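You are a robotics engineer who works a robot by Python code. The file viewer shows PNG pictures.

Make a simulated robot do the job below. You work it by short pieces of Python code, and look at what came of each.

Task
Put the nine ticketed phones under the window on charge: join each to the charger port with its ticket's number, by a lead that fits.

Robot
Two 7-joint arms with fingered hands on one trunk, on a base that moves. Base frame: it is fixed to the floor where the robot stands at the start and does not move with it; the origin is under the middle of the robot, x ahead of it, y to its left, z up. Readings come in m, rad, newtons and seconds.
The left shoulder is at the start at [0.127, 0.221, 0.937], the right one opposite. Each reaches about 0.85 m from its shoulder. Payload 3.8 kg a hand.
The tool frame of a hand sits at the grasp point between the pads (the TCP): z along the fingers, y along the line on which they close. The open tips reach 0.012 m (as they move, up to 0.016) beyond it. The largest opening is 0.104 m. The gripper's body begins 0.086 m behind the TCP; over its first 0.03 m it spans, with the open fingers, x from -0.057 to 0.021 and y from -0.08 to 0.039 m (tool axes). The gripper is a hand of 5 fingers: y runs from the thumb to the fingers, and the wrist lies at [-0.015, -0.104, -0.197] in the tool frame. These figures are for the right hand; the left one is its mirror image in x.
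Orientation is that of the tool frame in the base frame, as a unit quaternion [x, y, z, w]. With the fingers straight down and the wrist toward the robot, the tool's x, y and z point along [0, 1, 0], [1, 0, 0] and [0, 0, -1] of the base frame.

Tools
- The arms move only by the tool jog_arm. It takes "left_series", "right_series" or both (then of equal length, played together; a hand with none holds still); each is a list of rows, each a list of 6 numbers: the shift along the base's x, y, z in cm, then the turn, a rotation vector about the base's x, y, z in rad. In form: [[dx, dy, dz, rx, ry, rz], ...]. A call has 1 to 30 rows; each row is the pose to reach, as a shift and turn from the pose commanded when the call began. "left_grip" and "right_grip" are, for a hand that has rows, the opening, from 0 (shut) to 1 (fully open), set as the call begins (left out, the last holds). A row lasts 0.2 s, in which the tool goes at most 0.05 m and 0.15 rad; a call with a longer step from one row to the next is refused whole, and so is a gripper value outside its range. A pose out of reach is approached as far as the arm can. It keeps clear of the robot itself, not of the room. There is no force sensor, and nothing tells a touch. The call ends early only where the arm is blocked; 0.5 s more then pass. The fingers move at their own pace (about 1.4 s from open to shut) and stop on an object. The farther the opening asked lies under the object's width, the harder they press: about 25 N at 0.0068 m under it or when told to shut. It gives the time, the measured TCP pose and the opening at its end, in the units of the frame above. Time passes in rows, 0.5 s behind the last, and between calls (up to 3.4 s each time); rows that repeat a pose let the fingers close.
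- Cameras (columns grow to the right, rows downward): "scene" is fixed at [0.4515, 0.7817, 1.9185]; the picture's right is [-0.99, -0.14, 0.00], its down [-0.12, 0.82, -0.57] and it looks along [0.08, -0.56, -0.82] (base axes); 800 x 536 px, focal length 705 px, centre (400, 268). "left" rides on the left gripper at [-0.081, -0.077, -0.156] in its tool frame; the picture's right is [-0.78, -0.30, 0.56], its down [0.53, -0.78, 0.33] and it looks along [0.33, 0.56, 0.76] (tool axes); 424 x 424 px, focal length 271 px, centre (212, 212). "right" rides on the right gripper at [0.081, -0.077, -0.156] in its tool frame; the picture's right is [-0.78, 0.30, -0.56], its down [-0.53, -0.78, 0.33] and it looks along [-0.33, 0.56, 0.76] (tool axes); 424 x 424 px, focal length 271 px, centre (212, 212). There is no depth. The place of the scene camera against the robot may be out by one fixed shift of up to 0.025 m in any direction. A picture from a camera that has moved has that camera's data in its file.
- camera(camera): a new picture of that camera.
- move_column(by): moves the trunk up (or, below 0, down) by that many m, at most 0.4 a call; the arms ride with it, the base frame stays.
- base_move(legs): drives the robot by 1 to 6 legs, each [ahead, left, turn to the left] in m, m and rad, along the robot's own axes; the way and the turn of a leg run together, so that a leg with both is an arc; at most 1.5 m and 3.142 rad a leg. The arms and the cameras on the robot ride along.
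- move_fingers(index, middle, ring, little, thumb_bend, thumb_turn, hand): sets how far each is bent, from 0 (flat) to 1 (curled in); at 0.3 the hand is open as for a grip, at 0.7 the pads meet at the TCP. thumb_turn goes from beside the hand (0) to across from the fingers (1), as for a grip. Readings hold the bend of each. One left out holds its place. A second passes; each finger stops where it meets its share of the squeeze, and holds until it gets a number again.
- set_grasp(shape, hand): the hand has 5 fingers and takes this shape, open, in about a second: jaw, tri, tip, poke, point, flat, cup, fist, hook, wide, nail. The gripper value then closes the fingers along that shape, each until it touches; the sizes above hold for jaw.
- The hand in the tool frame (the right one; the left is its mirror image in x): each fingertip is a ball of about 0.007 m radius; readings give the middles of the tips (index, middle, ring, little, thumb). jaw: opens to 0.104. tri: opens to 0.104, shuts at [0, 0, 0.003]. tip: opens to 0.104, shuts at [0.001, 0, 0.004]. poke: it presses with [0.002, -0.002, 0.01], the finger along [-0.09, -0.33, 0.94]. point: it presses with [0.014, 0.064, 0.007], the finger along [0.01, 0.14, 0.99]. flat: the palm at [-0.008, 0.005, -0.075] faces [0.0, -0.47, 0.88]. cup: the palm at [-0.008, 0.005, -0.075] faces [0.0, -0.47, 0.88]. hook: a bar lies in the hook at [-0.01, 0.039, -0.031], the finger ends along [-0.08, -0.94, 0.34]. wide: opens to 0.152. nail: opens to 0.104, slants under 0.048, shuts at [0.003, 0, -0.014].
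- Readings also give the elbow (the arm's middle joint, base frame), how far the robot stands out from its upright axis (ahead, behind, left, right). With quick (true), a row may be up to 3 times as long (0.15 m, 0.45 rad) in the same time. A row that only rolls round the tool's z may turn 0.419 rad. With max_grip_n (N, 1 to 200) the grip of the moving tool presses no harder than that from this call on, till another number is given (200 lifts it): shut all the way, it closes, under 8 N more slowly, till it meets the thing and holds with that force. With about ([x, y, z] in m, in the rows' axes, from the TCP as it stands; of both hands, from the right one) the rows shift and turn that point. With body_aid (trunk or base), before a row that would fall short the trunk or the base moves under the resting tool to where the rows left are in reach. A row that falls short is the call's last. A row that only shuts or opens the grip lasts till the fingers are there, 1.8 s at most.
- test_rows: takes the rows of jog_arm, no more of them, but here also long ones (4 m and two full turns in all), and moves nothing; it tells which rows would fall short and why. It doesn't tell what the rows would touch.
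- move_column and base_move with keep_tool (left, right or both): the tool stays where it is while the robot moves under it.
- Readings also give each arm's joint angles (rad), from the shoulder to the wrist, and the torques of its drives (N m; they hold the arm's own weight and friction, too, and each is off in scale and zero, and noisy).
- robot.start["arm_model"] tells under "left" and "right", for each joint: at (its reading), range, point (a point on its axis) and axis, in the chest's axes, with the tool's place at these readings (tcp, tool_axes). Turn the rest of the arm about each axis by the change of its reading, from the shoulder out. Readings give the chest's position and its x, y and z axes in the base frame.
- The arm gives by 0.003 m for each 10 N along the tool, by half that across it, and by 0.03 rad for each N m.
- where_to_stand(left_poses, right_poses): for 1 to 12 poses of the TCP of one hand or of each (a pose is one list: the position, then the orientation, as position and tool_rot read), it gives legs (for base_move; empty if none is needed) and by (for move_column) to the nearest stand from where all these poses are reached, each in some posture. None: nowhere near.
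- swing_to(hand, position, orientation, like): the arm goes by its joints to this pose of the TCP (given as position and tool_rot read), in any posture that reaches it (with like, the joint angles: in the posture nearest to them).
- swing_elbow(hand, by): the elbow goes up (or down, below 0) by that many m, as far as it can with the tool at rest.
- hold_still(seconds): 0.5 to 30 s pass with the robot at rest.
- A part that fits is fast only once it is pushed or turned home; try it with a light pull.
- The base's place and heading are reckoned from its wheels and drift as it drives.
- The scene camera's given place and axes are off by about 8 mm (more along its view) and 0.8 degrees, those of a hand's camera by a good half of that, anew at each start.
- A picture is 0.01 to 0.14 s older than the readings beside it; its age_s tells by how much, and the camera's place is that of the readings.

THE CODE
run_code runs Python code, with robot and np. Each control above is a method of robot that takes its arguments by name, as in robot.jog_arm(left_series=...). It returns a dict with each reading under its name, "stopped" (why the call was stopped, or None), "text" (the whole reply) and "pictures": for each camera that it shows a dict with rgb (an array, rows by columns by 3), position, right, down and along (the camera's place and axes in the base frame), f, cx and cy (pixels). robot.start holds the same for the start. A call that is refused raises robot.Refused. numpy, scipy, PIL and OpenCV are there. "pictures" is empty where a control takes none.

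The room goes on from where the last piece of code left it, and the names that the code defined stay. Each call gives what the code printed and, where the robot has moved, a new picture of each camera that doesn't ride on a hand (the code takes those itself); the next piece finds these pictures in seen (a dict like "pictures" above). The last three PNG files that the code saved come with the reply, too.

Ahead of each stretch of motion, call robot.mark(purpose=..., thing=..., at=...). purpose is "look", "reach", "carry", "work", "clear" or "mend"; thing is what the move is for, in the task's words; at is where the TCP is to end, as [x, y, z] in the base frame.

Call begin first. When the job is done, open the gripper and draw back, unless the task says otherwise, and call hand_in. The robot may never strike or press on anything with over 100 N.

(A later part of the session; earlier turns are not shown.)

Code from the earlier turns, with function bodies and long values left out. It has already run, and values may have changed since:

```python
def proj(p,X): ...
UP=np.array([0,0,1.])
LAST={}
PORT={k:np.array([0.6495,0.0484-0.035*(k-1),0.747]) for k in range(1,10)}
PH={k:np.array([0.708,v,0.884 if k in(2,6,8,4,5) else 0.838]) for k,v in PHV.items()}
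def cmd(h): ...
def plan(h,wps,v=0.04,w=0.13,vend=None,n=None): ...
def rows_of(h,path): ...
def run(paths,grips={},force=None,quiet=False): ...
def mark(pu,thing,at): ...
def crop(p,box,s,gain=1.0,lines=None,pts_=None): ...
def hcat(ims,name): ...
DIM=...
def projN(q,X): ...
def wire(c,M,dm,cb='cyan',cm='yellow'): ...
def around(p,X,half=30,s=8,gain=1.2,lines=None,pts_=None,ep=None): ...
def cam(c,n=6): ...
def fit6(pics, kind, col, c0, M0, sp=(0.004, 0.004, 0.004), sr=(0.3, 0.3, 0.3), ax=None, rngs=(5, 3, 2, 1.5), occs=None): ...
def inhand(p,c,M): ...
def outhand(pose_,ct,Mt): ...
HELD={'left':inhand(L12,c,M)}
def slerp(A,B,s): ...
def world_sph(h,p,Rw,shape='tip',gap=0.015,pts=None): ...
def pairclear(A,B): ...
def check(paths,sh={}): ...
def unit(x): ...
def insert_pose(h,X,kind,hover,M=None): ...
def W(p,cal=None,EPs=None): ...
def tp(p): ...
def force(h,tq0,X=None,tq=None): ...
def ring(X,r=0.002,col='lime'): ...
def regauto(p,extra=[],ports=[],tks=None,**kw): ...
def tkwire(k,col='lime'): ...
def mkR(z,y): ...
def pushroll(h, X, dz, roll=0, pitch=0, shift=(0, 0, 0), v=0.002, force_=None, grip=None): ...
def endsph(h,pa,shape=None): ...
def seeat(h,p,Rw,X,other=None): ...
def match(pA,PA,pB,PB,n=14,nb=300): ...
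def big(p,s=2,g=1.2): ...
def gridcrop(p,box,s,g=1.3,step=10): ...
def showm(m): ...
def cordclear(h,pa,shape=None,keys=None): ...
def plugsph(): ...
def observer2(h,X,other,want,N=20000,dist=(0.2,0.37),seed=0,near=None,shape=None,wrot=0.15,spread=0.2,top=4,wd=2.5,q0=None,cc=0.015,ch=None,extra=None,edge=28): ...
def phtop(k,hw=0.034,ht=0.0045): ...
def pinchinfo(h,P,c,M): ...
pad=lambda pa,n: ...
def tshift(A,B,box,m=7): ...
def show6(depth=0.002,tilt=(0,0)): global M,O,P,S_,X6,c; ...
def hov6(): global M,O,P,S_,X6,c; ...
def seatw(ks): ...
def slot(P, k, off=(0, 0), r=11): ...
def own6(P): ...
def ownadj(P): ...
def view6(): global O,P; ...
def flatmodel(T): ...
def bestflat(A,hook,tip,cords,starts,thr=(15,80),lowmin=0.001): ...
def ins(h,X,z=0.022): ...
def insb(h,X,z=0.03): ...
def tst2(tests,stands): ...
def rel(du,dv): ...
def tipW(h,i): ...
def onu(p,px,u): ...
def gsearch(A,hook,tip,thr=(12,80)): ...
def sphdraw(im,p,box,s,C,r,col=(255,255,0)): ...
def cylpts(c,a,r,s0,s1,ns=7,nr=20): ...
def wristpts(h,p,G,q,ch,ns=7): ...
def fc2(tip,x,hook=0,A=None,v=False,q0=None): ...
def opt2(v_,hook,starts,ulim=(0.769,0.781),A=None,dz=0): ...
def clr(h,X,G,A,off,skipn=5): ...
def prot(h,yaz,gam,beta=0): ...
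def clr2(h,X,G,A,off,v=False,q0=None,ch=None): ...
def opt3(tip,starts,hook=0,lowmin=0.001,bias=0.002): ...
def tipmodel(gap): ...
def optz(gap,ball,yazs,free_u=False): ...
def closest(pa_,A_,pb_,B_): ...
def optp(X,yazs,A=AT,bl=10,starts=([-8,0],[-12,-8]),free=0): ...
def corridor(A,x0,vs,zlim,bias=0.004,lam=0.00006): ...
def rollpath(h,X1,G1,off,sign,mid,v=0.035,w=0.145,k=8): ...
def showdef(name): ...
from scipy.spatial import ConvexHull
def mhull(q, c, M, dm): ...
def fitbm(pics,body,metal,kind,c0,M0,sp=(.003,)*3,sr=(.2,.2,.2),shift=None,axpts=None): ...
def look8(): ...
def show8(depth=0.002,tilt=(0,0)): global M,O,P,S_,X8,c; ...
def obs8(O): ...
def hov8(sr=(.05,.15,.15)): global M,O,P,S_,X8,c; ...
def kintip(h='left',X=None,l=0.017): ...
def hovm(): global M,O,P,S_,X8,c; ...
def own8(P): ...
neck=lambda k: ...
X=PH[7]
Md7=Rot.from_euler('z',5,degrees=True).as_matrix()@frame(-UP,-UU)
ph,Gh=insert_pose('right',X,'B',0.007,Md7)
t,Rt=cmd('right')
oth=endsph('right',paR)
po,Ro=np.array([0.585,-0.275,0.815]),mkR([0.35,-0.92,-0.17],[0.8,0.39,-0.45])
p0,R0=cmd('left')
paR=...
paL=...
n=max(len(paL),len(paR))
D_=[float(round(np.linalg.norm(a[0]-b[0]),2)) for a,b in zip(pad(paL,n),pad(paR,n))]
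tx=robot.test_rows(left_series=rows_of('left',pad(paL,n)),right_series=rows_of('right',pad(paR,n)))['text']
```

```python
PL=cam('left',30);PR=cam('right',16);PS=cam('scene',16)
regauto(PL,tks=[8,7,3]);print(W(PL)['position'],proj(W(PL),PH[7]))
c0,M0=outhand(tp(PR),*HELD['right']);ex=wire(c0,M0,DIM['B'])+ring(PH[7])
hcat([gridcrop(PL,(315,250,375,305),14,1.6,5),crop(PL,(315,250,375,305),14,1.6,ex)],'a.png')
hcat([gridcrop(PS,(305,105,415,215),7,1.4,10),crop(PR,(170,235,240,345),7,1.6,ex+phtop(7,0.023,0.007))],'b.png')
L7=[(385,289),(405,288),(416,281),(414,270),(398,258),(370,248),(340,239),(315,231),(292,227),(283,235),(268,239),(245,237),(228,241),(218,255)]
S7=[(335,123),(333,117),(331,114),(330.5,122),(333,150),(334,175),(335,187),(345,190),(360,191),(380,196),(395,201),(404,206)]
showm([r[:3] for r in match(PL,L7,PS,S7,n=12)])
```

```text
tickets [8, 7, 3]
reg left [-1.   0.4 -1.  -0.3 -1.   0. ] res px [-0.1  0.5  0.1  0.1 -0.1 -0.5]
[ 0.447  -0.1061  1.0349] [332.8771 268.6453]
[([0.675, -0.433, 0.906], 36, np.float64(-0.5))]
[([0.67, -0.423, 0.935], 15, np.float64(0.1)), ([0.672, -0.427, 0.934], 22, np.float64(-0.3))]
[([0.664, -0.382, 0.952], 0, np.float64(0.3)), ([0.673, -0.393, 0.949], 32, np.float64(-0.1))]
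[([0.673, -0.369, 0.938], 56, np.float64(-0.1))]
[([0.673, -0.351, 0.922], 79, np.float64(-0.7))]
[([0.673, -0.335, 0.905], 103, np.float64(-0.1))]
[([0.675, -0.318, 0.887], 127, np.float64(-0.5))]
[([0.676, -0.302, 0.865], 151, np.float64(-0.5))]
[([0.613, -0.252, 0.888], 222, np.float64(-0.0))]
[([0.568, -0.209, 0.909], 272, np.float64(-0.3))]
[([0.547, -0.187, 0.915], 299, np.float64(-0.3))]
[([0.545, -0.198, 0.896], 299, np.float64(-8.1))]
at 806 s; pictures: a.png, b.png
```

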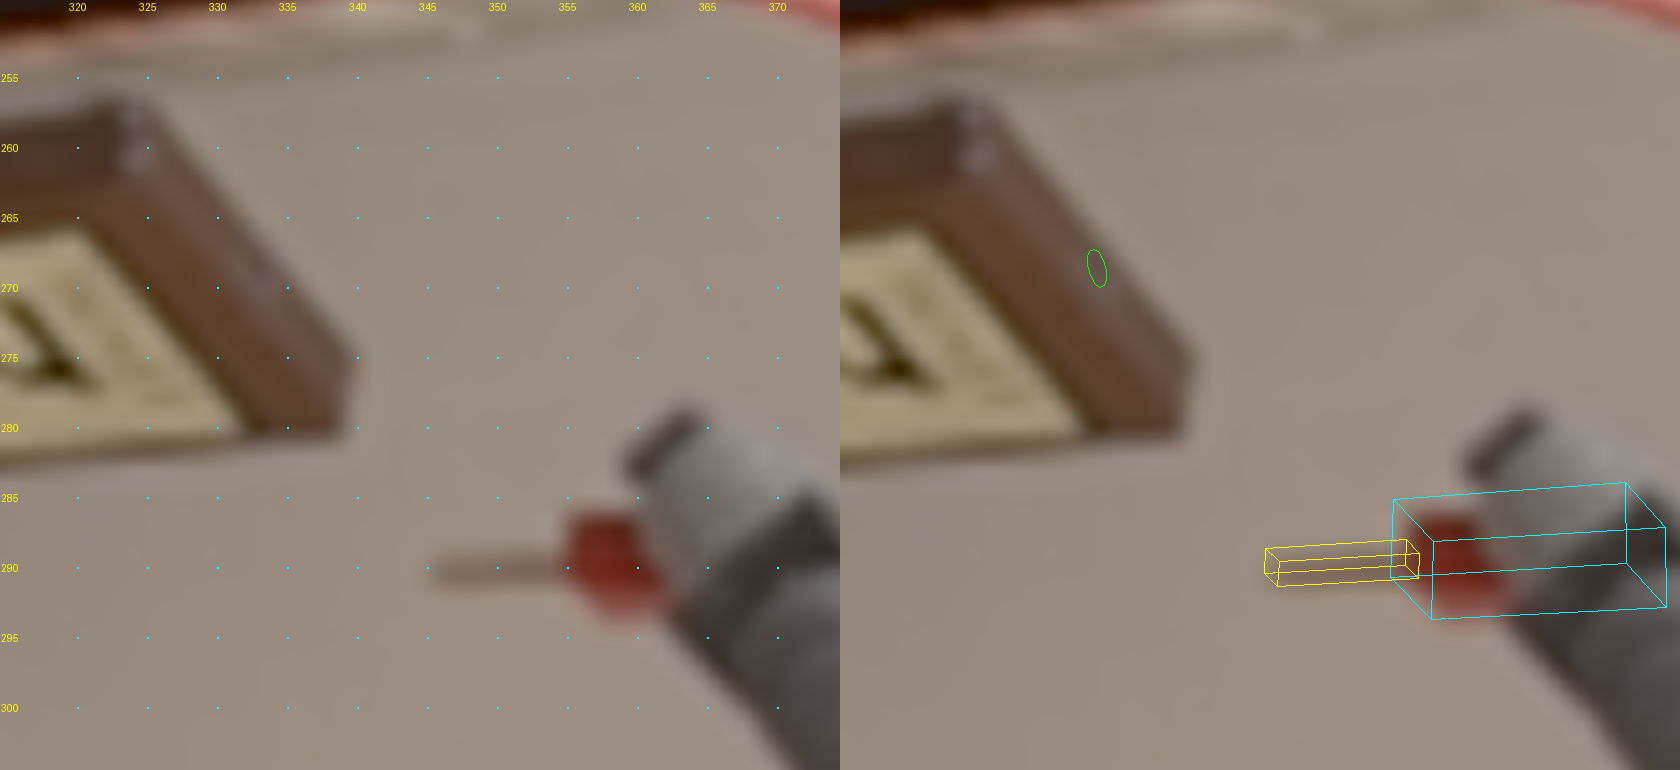

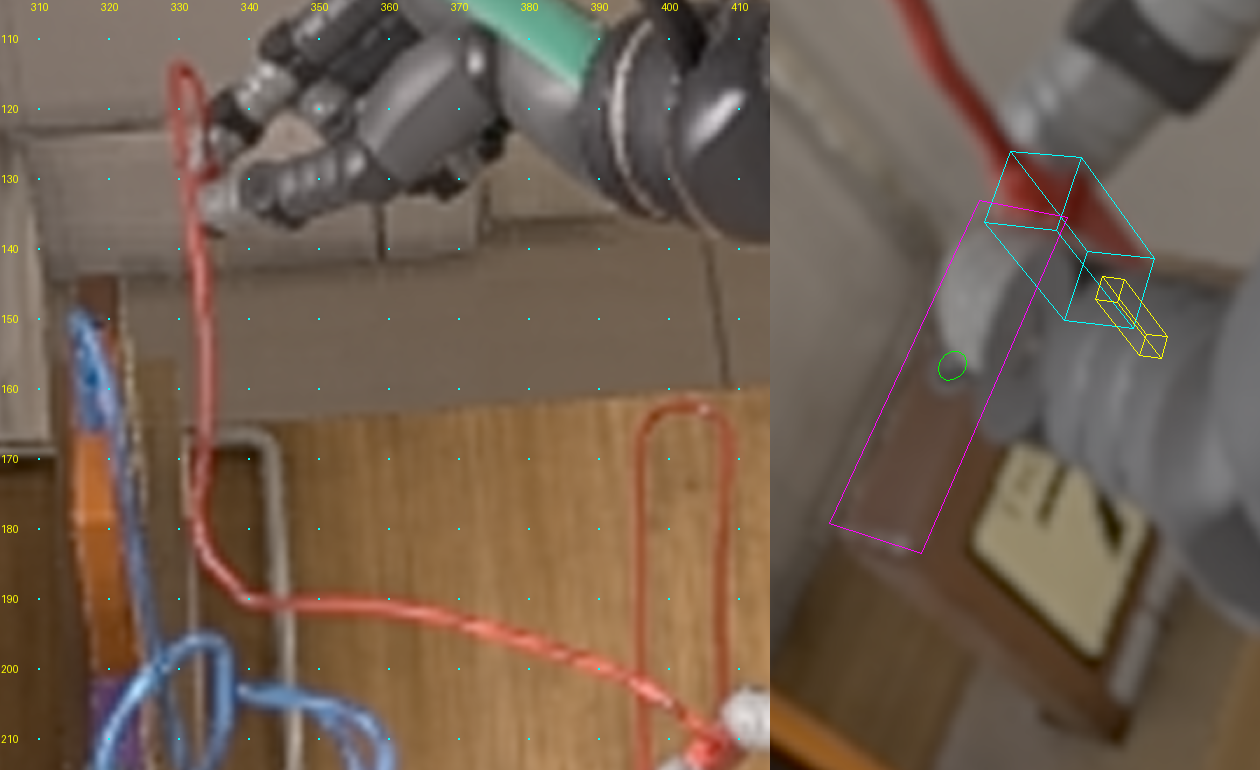

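```python
regauto(PL,extra=[(PH[7],np.array([332.8,268.6]))],tks=[8,7,3]);OREF={k:PL[k] for k in PL}
ph,Gh=insert_pose('right',PH[7],'B',0.004,Md7);ph=ph+np.array([0,-0.001,0])
paR=plan('right',[(ph+np.array([-0.012,-0.001,0.008]),Gh),(ph,Gh)],v=0.012,vend=0.004);check({'right':paR},{'right':('tip',0.008),'left':('tip',0.013)})
run({'right':paR})
def look7():
    P=cam('right',16);O=cam('left',30)
    for kk in('position','right','down','along','pose','ep','adj'):
        if kk in OREF: O[kk]=OREF[kk]
    s=tshift(OREF,O,(160,55,210,108))[0];O['cx']=OREF['cx']+s[0];O['cy']=OREF['cy']+s[1]
    s7=tshift(OREF,O,(298,262,326,284))[0]-s;print('obs shift',s,'phone shift px',s7);return P,O,s7
P,O,s7=look7();c0,M0=outhand(tp(P),*HELD['right']);print('kin',np.round(1e3*(c0+M0[:,0]*0.02345-PH[7]),1));ex=wire(c0,M0,DIM['B'])+ring(PH[7])
hcat([gridcrop(O,(320,250,360,285),20,1.6,5),crop(O,(320,250,360,285),20,1.6,ex)],'a.png')
hcat([big(P,2,1.4),crop(P,(185,235,265,345),7,1.6,ex+phtop(7,0.023,0.007)+tkwire(7))],'b.png')
```

```text
tickets [8, 7, 3]
reg left [-1.   0.4 -1.1 -0.3 -0.9  0. ] res px [ 0.   0.  -0.1  0.5  0.1  0.1 -0.1 -0.5]
right n 6 err 0.0000 margin 0.41 |j6| 1.42 body ((0.0288, 7, 'ph7'), 5) fingers ((0.0235, 4, 'ph5'), 5) q [ 2.32  0.57 -1.91  1.48 -2.45  1.42 -0.26]
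between (0.0921, 5)
right at [ 0.7046 -0.4197  0.8776] off mm [0.5 1.4 1.7] mrad [-3.  2.  5.] gap 0.0059 idx [0.0007 0.0095 0.004 ] thb [-0.0013 -0.01    0.0025] q [ 2.4   0.54 -2.03  1.48 -2.38  1.38 -0.21] tq [15.19 -2.08  7.1  -1.49 -0.87  0.3   0.01]
obs shift [-0.25   0.125] phone shift px [ 0.125 -0.125]
kin [1.8 0.9 4.9]
at 808 s; pictures: scene, a.png, b.png
```

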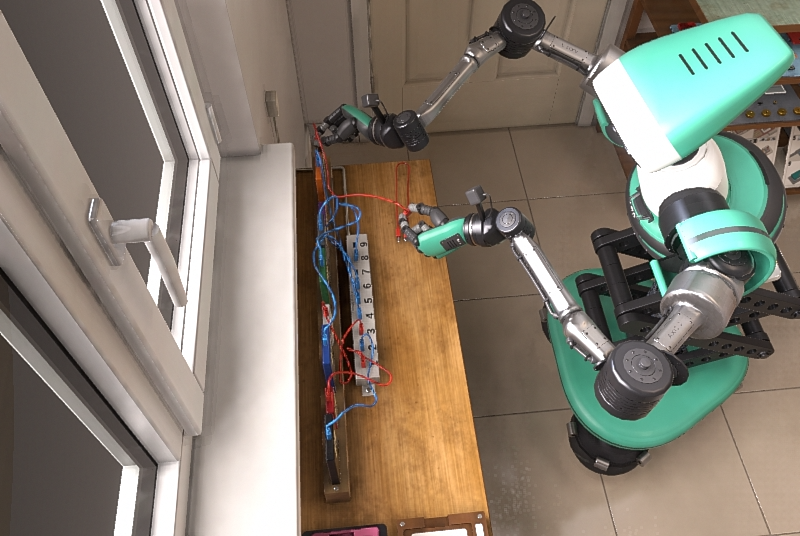

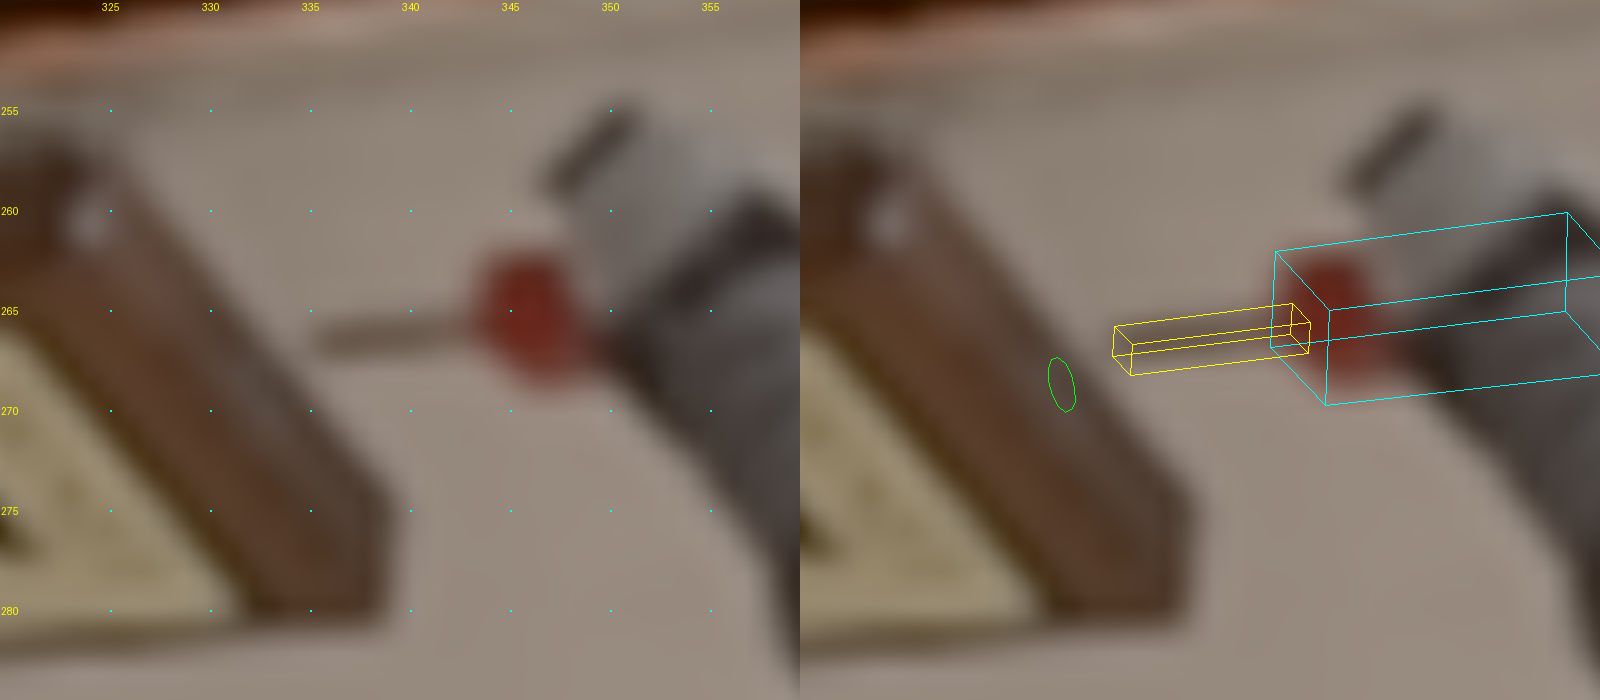

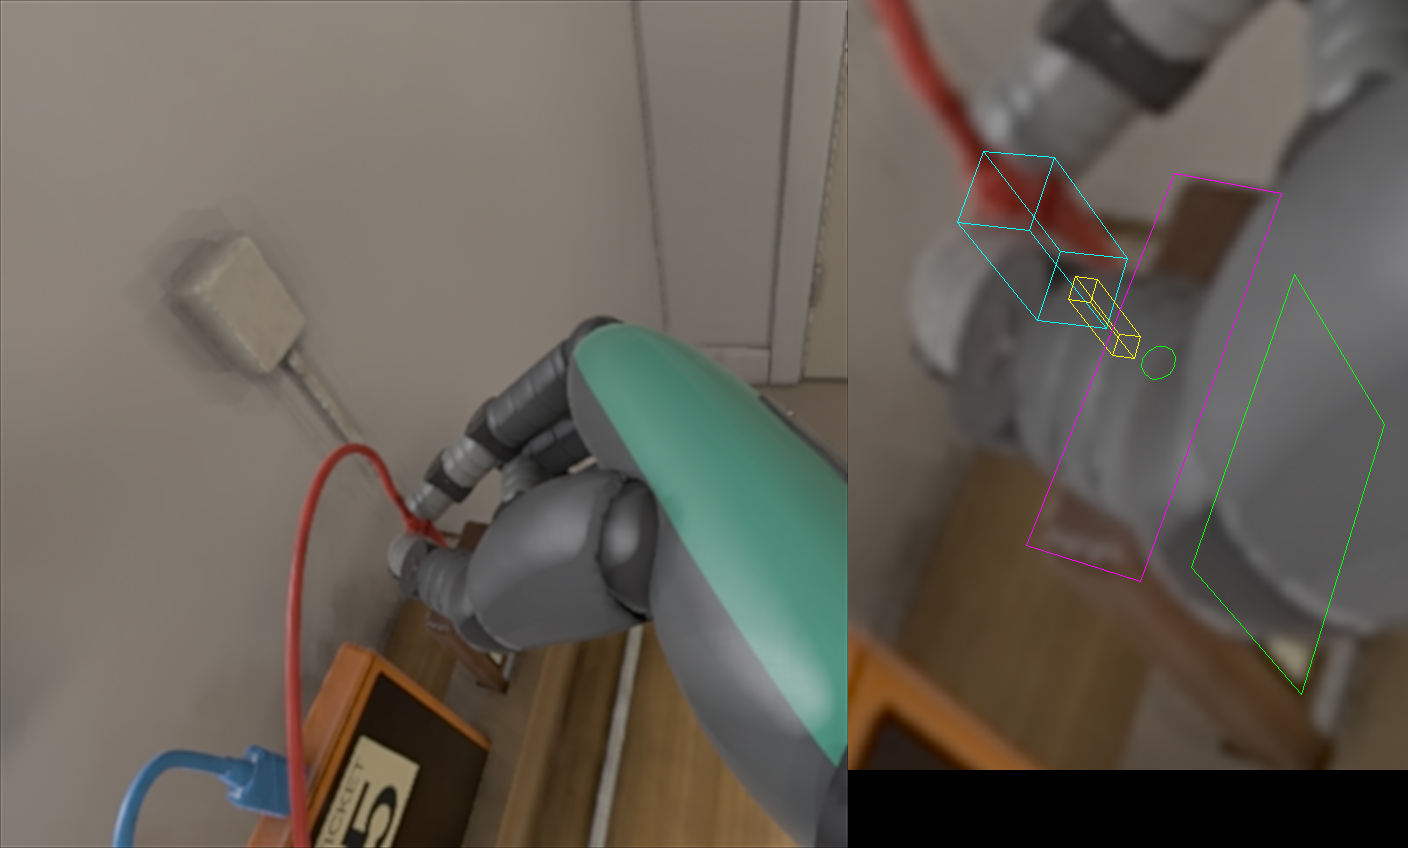

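```python
def rbox(q,k,hw,ht,r=0.002):
    X=PH[k];pts=np.array([X+[a*(ht-r),b*(hw-r),z] for a in(-1,1) for b in(-1,1) for z in(-r,-0.06)]);uv=projN(q,pts);return uv[ConvexHull(uv).vertices],r*q['f']/((X-q['position'])@q['along'])
hcat([gridcrop(PR,(172,275,222,325),14,1.7,5),crop(PR,(172,275,222,325),14,1.7,ring(PH[7])+phtop(7,0.023,0.0065)+tkwire(7))],'a.png')
hcat([gridcrop(P,(203,252,253,327),11,1.7,5),crop(P,(203,252,253,327),11,1.7,ring(PH[7])+phtop(7,0.023,0.0065)+tkwire(7))],'b.png')
print(proj(W(PR),PH[7]),proj(W(P),PH[7]),[np.round(proj(W(O),PH[7]+e*0.001)-proj(W(O),PH[7]),2) for e in np.eye(3)],[np.round(proj(W(P),PH[7]+e*0.001)-proj(W(P),PH[7]),2) for e in np.eye(3)])
```

```text
[195.5648 286.763 ] [228.8848 286.2936] [array([ 0.08, -0.55]), array([-0.34, -0.41]), array([ 0.65, -0.08])] [array([-1.13, -0.27]), array([-0.45,  1.18]), array([-0.43, -0.58])]
at 808 s; pictures: a.png, b.png
```

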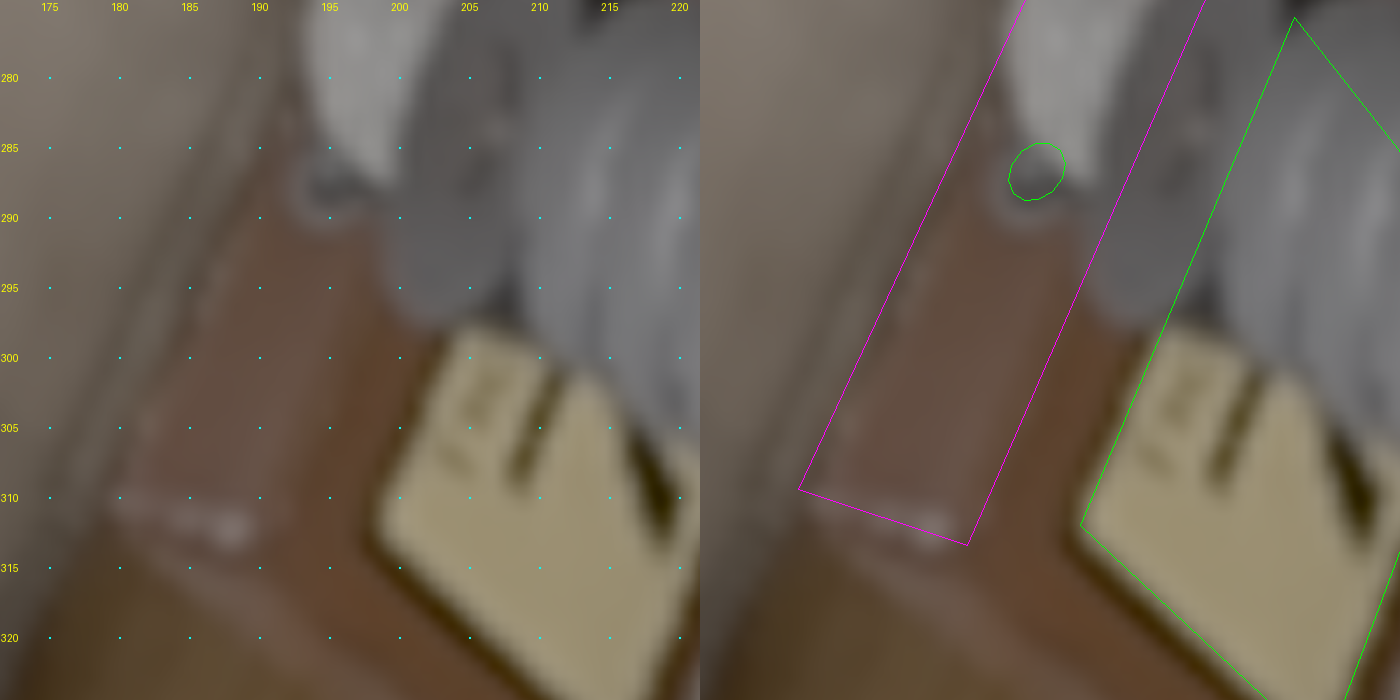

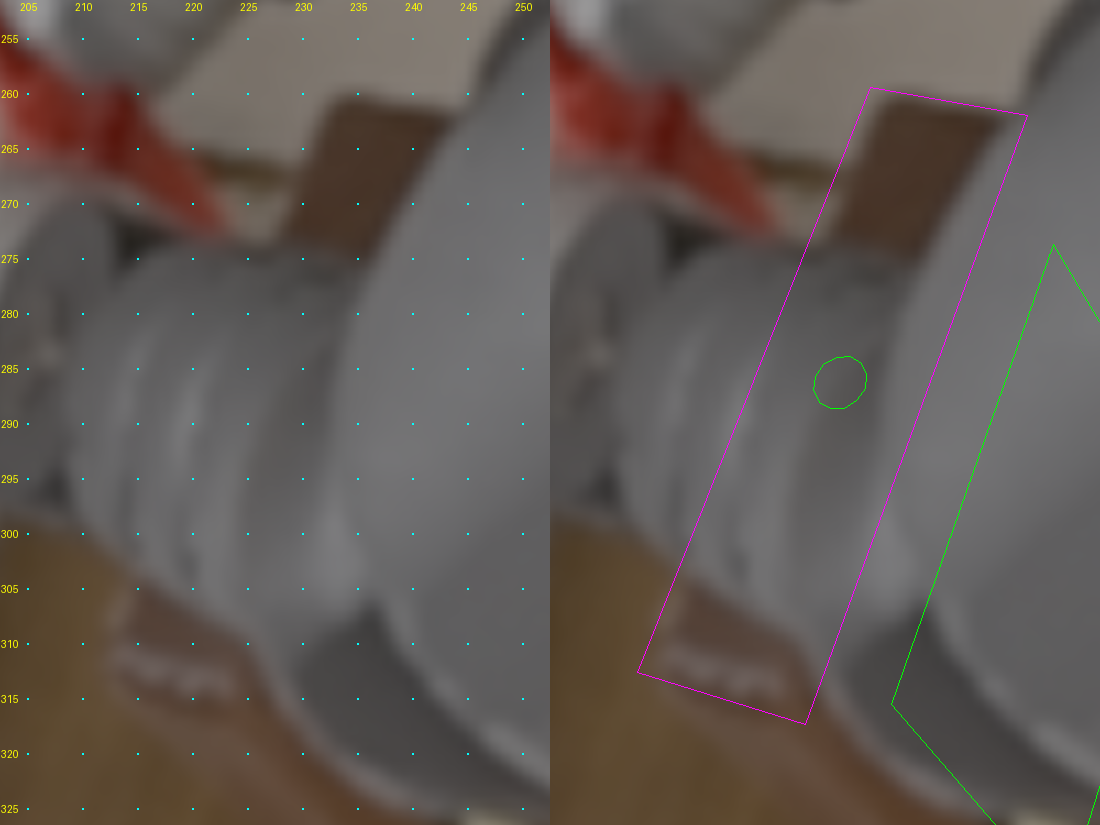

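```python
P['cx']+=-0.2;P['cy']+=-0.3
bO=[(345,261.9),(347,261.9),(343.2,263.5),(343,265.8),(345,268.5),(347.3,269.2)];mO=[(336,265.8),(336,267.5),(341,265.1),(341,266.8),(335,266.8)]
bP=[(216,261.3),(219.5,266.3),(222.7,271.2),(213.3,259.6)]
c,M=fitbm([O,P],[bO,bP],[mO,[]],'B',c0,M0,sp=(.0015,.0008,.0015),sr=(.1,.08,.05),shift=[0.01,0.3],axpts=[[],[(208.5,262),(203.5,256)]]);pinchinfo('right',P,c,M);tip=c+M[:,0]*0.02345-PH[7];print('tip',np.round(1e3*tip,1))
ex=wire(c,M,DIM['B'])+ring(PH[7]);hcat([crop(O,(320,250,360,285),18,1.6,ex),crop(P,(195,250,240,295),14,1.7,ex)],'a.png')
```

```text
rms 0.84 shifts [ 0.   0.  -0.1  0.1]
c [ 0.7083 -0.4185  0.8685] axis [-0.0009  0.0212 -0.9998] in hand [-0.0059 -0.0005  0.0063] alpha 31.2 pinch (along,width,thick) [-6.4  0.1 -0.2] y [-0.023  0.999 -0.022]
tip [2.1 1.5 4.7]
at 808 s; pictures: a.png
```

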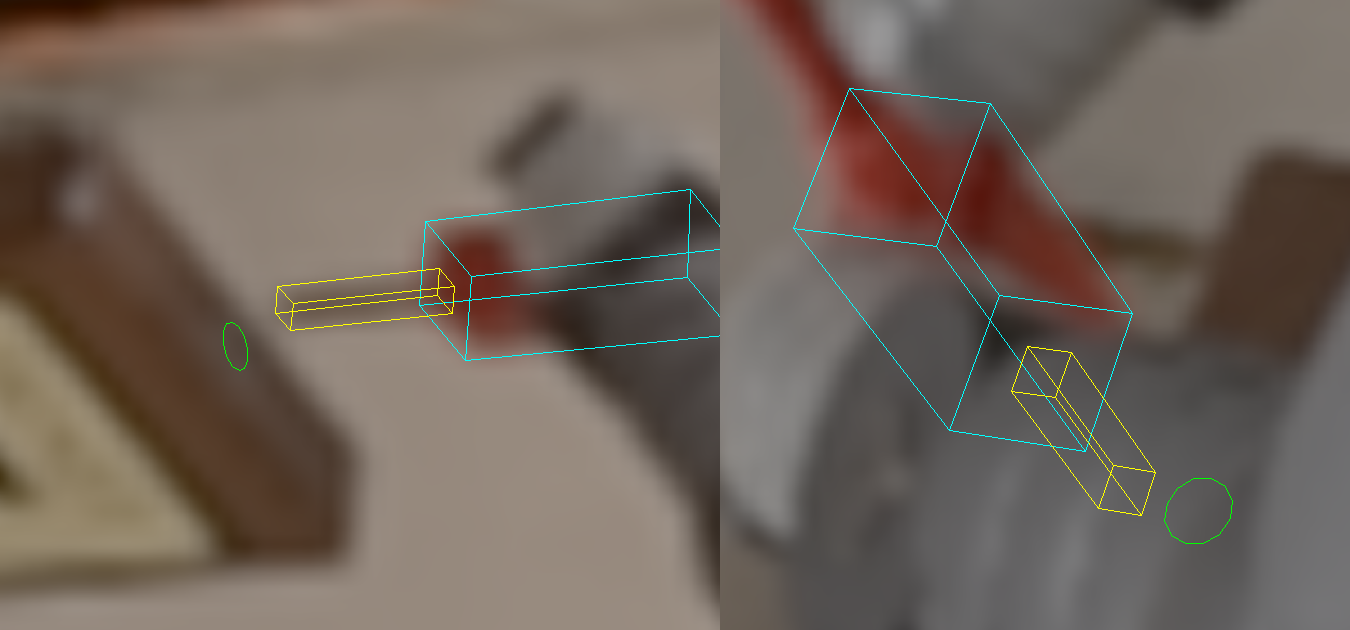

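```python
HELD['right']=inhand(P,c,M)
mark('work','round plug into phone 7',cmd('right')[0]-UP*0.02)
pushroll('right',PH[7]+tip,0.0026,roll=1.0,shift=(-0.0026,-0.0014,0),v=0.002)
def hov7():
    global P,O,c,M,s7
    P,O,s7=look7();P['cx']+=-0.2;P['cy']+=-0.3;c,M=outhand(tp(P),*HELD['right']);print('kin',np.round(1e3*(c+M[:,0]*0.02345-PH[7]),1));ex=wire(c,M,DIM['B'])+ring(PH[7])
    hcat([gridcrop(O,(322,254,354,282),20,1.6,5),crop(O,(322,254,354,282),20,1.6,ex),crop(P,(198,250,250,325),8,1.7,ex+phtop(7,0.023,0.0065))],'a.png')
hov7()
```

```text
right at [ 0.7036 -0.4206  0.8738] off mm [2.1 1.3 0.4] mrad [4. 4. 4.] gap 0.0059 idx [0.0007 0.0095 0.004 ] thb [-0.0013 -0.01    0.0025] q [ 2.4   0.55 -2.04  1.49 -2.39  1.39 -0.21] tq [15.05 -2.61  7.02 -1.79 -0.87  0.3   0.  ]
obs shift [-0.125  0.25 ] phone shift px [ 0.   -0.25]
kin [ 0.1 -0.2  1.1]
at 809 s; pictures: scene, a.png
```

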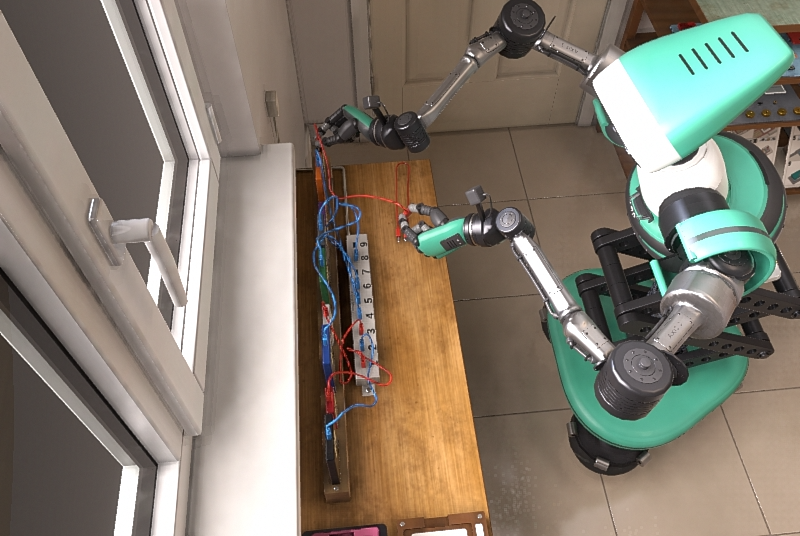

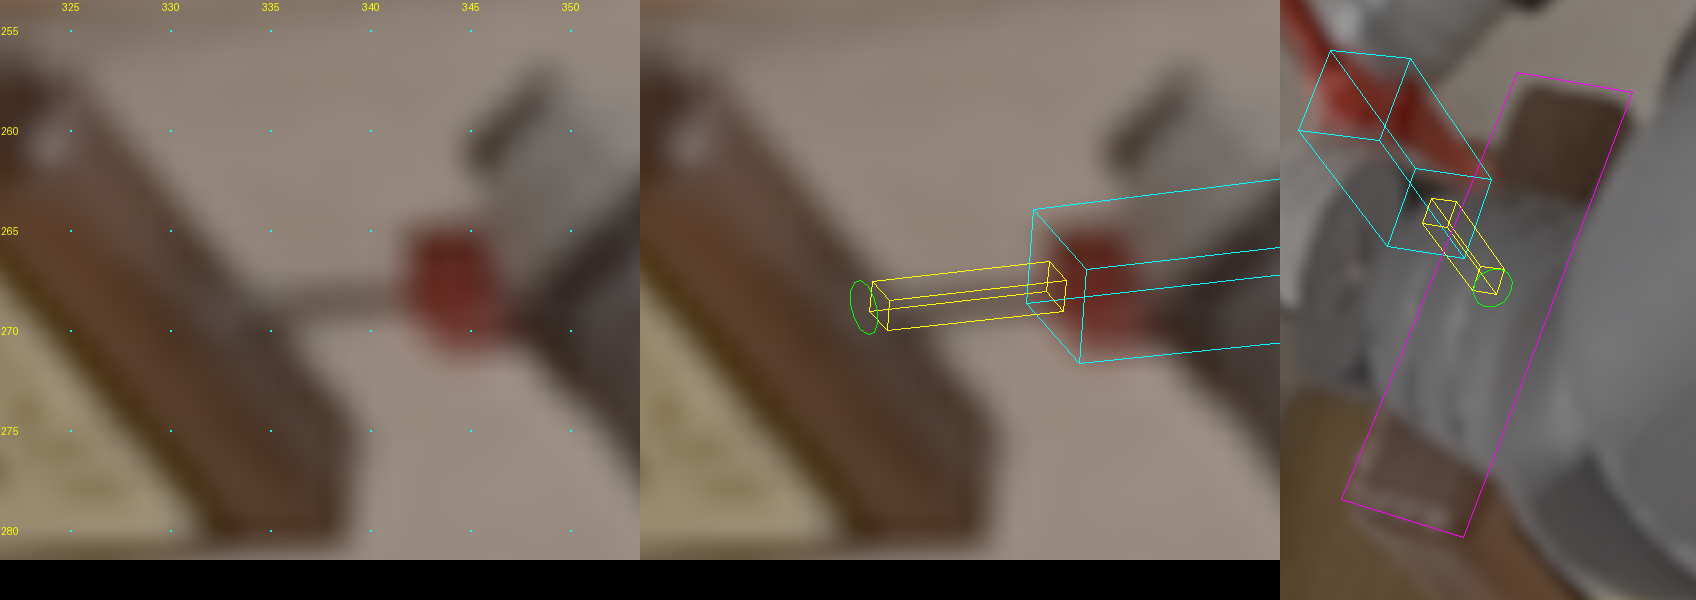

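```python
tq0=np.array(LAST['right_joint torques']);t,Rt=cmd('right')
run({'right':[(t+np.array([0.00022*i,0.00005*i,-0.0016*i]),Rt) for i in range(1,6)]});print(force('right',tq0,PH[7]))
hov7()
```

```text
right at [ 0.7019 -0.421   0.8654] off mm [-0.7  0.7  0. ] mrad [4. 3. 4.] gap 0.0052 idx [0.0009 0.0087 0.004 ] thb [ 0.0006 -0.0107  0.0032] q [ 2.38  0.54 -2.04  1.49 -2.4   1.38 -0.19] tq [13.43 -2.55  5.99 -0.89 -0.24  0.15 -0.16]
(array([ 0.8, -0.4,  2.8]), array([ 0.32,  0.29, -0.13,  0.12,  0.  , -0.09, -0.04]))
obs shift [0. 0.] phone shift px [0. 0.]
kin [-0.8  0.6 -7.3]
at 810 s; pictures: scene, a.png
```

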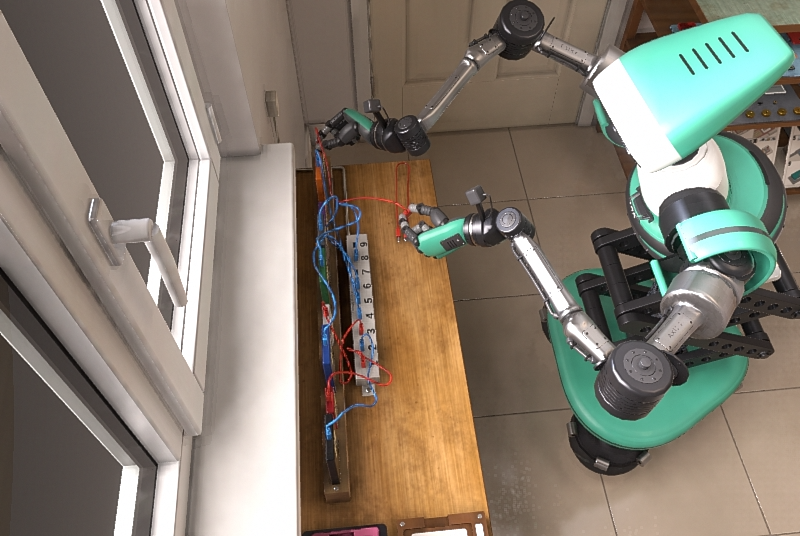

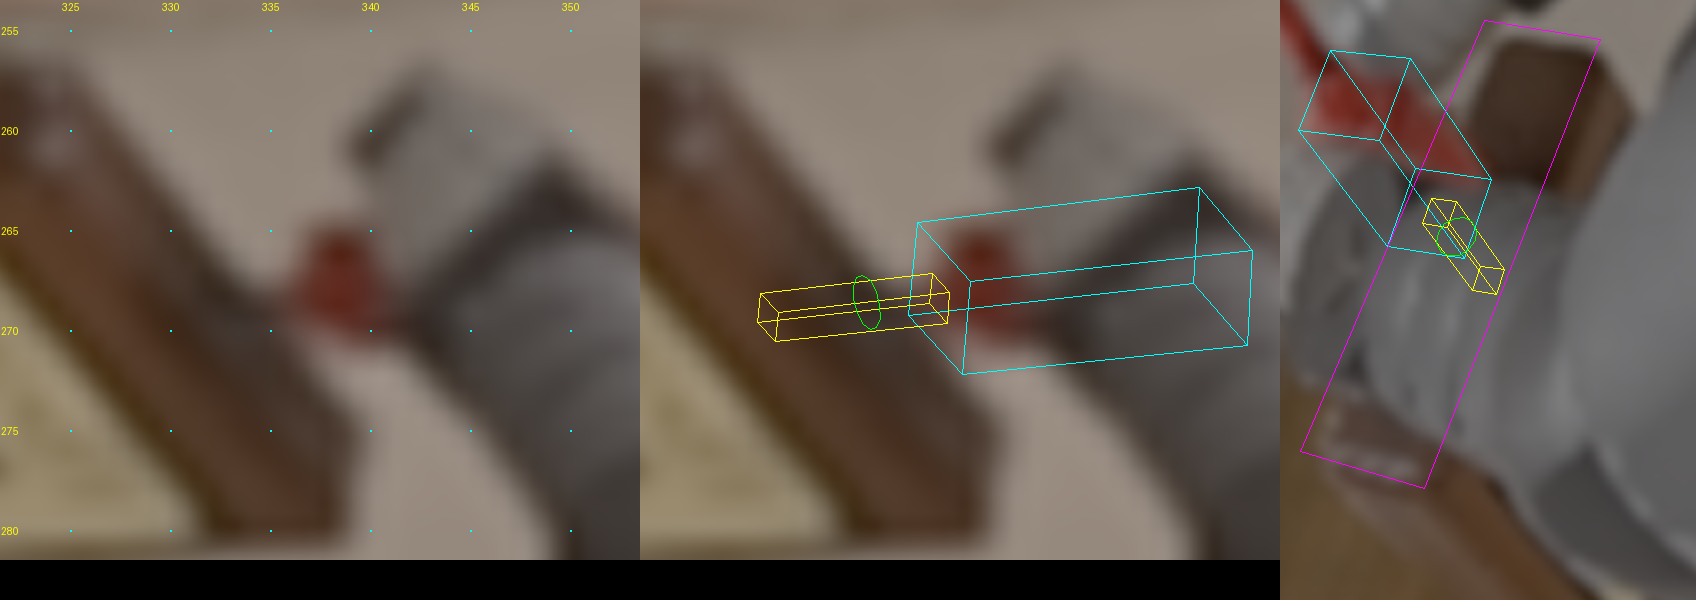

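```python
pushroll('right',PH[7],0.011,shift=(0.0012,0.0006,0),v=0.002,force_=16,grip=0);print(force('right',tq0,PH[7]))
hov7()
```

```text
right at [ 0.7044 -0.4192  0.8593] off mm [0.6 1.9 4.9] mrad [ 1. -6.  3.] gap 0.0051 idx [0.0009 0.0087 0.004 ] thb [ 0.002  -0.01    0.0038] q [ 2.37  0.54 -2.05  1.49 -2.42  1.38 -0.17] tq [10.04 -2.53  4.46  0.28  0.64 -0.08 -0.34]
(array([ 0.7, -0.8,  7.6]), array([ 0.22,  0.58, -0.08,  0.26, -0.05, -0.1 , -0.04]))
obs shift [0.    0.125] phone shift px [-0.125 -0.5  ]
kin [  1.5   1.4 -13.9]
at 812 s; pictures: scene, a.png
```

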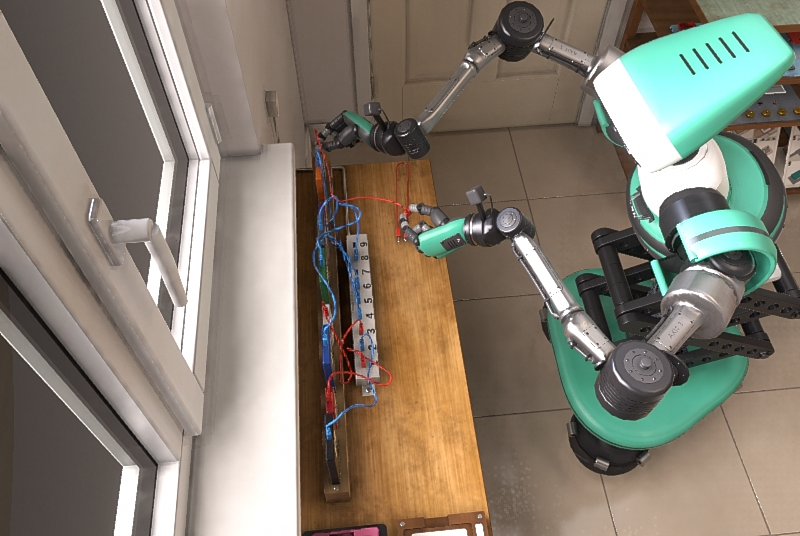

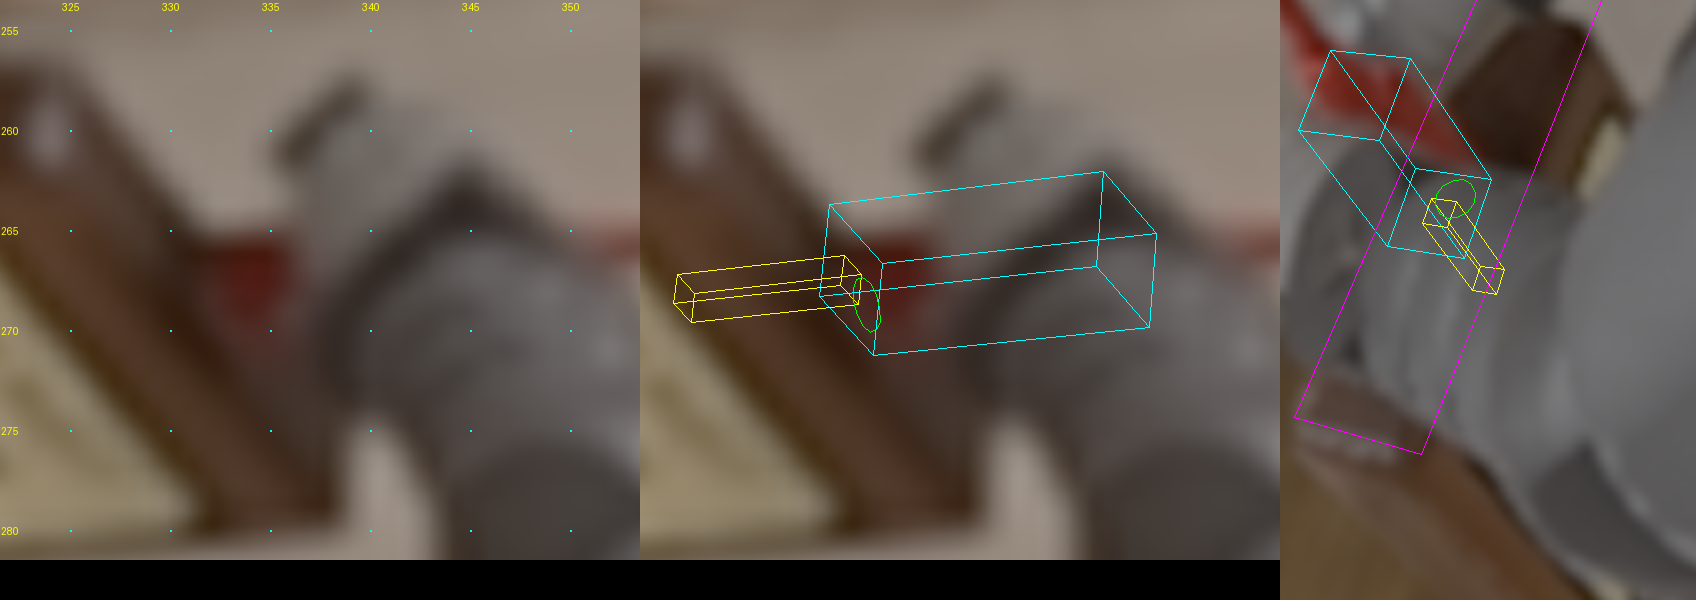

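```python
pushroll('right',PH[7],0.0035,shift=(-0.0005,-0.0005,0),v=0.0018);print(force('right',tq0,PH[7]))
hov7();Oa=O
pushroll('right',PH[7],-0.0155,shift=(0.0,-0.0005,0),v=0.004);print(force('right',tq0,PH[7]))
hov7();hcat([gridcrop(Oa,(318,252,354,284),20,1.8,5),gridcrop(O,(318,252,354,284),20,1.8,5)],'b.png')
```

```text
right at [ 0.703  -0.4204  0.8582] off mm [-0.3  1.2  7.3] mrad [ 4. -8.  2.] gap 0.0043 idx [0.0009 0.0087 0.004 ] thb [ 0.0007 -0.0098  0.0023] q [ 2.36  0.54 -2.05  1.49 -2.42  1.38 -0.17] tq [ 9.04 -2.45  3.6   0.73  0.9  -0.03 -0.41]
(array([ 1.2, -0.6,  9.2]), array([ 0.34,  0.54, -0.3 ,  0.41, -0.14, -0.1 , -0.05]))
obs shift [-0.25   0.625] phone shift px [-0.625 -1.125]
kin [  0.5   0.6 -15.4]
right at [ 0.7043 -0.421   0.8668] off mm [1.  1.1 0.4] mrad [6. 4. 5.] gap 0.0043 idx [0.0009 0.0087 0.004 ] thb [-0.0013 -0.01    0.0029] q [ 2.38  0.54 -2.04  1.49 -2.4   1.38 -0.2 ] tq [16.32 -2.37  7.47 -2.15 -1.12  0.29  0.01]
(array([-0. ,  0.2, -1.5]), array([ 0.25,  0.14, -0.04, -0.03,  0.05, -0.07, -0.05]))
obs shift [-0.75  0.75] phone shift px [ 3.75  -0.875]
kin [ 1.2  0.2 -6.5]
at 814 s; pictures: scene, a.png, b.png
```

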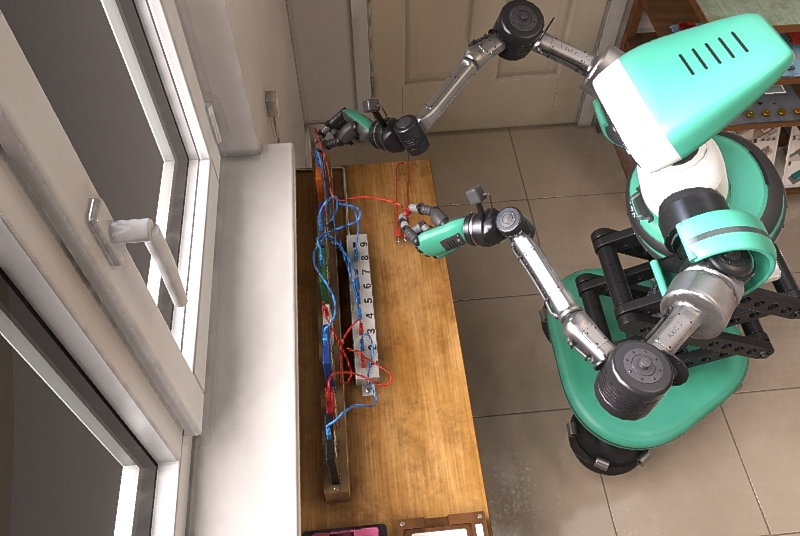

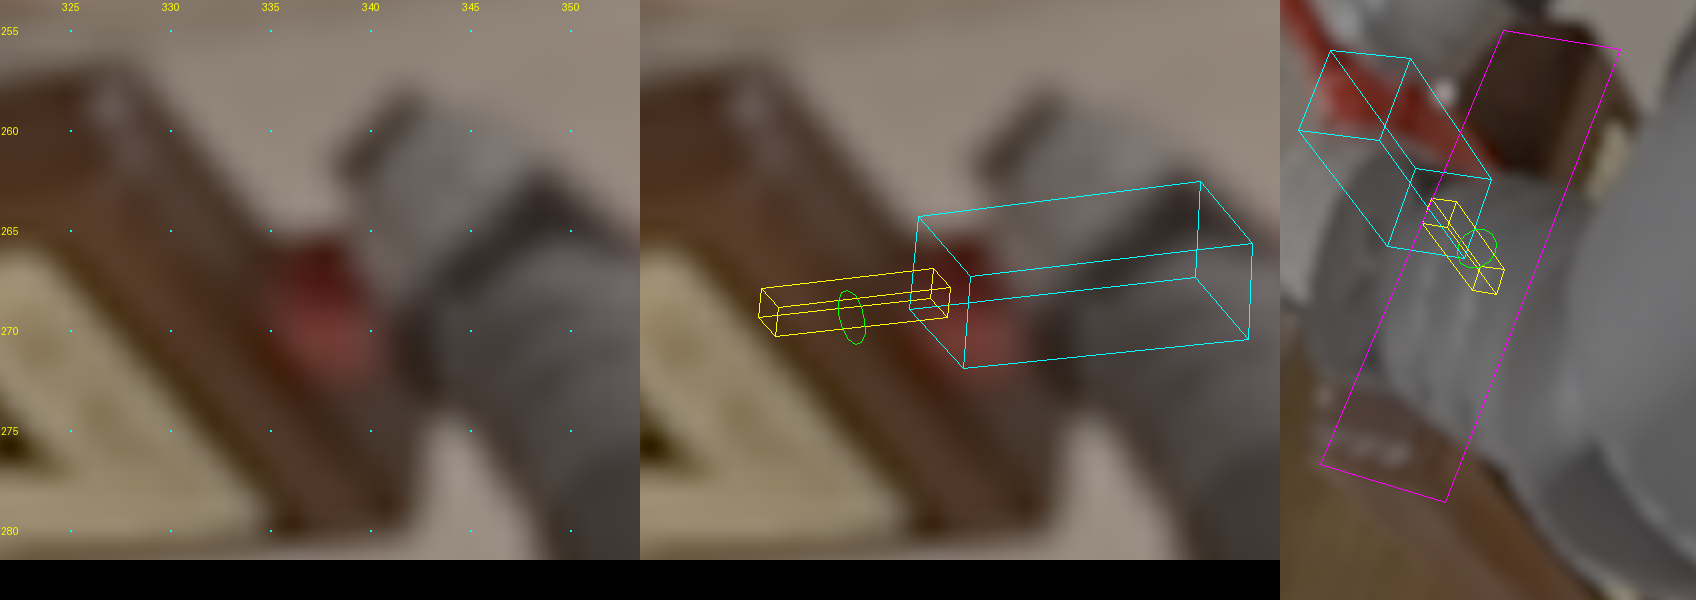

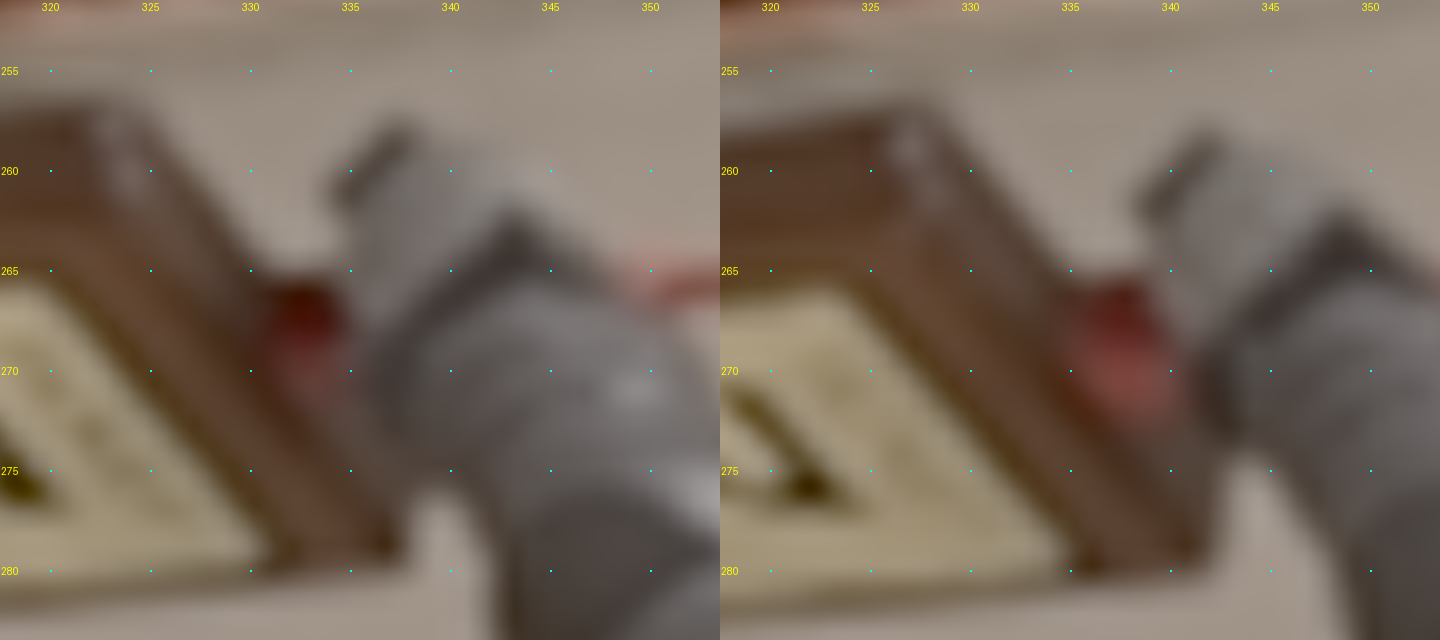

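```python
t,Rt=cmd('right');zr=Rt.apply([0,0,1]);tset=t+np.array([0,0.0003,-0.0088])
X=PORT[7];po,Ro=X+np.array([-0.092,-0.18,0.047]),mkR([0.65,0.71,-0.26],[0.6,-0.68,-0.40])
PL=cam('left',14);S_=cam('scene',12)
c,M,E,x=fit6([PL,S_],'A','red',*outhand(tp(PL),*HELD['left']),sp=(.0012,)*3,sr=(.08,.15,.08),rngs=(4,3,2,1.5));pinchinfo('left',PL,c,M)
hcat([around(PL,c,30,10,1.5,wire(c,M,DIM['A']),None,E[0]),around(S_,c,15,20,1.3,wire(c,M,DIM['A']),None,E[1])],'a.png')
paR=[(tset,Rt)]*2+plan('right',[(tset-zr*0.03,Rt),(tset-zr*0.085+np.array([0,0.0,-0.015]),slerp(Rt,Ro,0.2)),((0.575,-0.37,0.83),slerp(Rt,Ro,0.8)),(po,Ro)],v=0.025,vend=0.012)[1:]
ph,Gh=insert_pose('left',X,'A',0.008);p0,R0=cmd('left')
paL=[(p0,R0)]*3+plan('left',[(np.array([0.57,-0.168,0.835]),slerp(R0,Gh,0.75)),(ph+np.array([-0.02,0,0.008]),Gh),(ph,Gh)],v=0.016,w=0.11,vend=0.006)
check({'left':paL,'right':paR},{'left':('tip',0.013),'right':('tip',0.016)});cordclear('right',paR,('tip',0.016));cordclear('left',paL,('tip',0.013));print([round(float(pairclear(world_sph('left',*pp,'tip',0.013),plugsph())),3) for pp in paL[-4:]])
n=max(len(paL),len(paR));print(robot.test_rows(left_series=rows_of('left',pad(paL,n)),right_series=rows_of('right',pad(paR,n)))['text'][:100],len(paL),len(paR))
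seeat('right',po,Ro,X+UP*0.003,endsph('left',paL));seeat('right',po,Ro,X+UP*0.003,plugsph())
```

```text
c [ 0.5403 -0.2048  0.8769] axis [-0.2126 -0.4264 -0.8792] in hand [ 0.0052 -0.0025  0.0077] alpha 30.0 pinch (along,width,thick) [-7.   0.2  0.6] y [-0.049 -0.999 -0.003]
left n 18 err 0.0000 margin 0.24 |j6| 0.96 body ((0.0187, 7, 'charger'), 17) fingers ((0.028, 0, 'charger'), 17) q [ 2.26  0.04 -2.09  1.35 -2.25  1.67  0.17]
right n 18 err 0.0000 margin 0.09 |j6| 0.92 body ((0.0175, 6, 'ph7'), 0) fingers ((0.0074, 3, 'ph7'), 0) q [ 1.74  1.16 -1.47  2.21 -2.77  0.94 -0.12]
between (0.0363, 17)
cords right (0.056, 0, 21, [0.706, -0.338, 0.905])
cords left (0.0072, 17, 1, [0.647, -0.125, 0.796])
[0.028, 0.017, 0.012, 0.011]
every row is in reach
left fingertips at the last pose, as now bent (base frame): [[0.666, 0.003, 0. 18 12
cam [ 0.4451 -0.409   0.9403] D 0.37 px [113. 341.] own los 0.044 other los 0.0105
cam [ 0.4451 -0.409   0.9403] D 0.37 px [113. 341.] own los 0.044 other los 0.0150
at 814 s; pictures: scene, a.png
```

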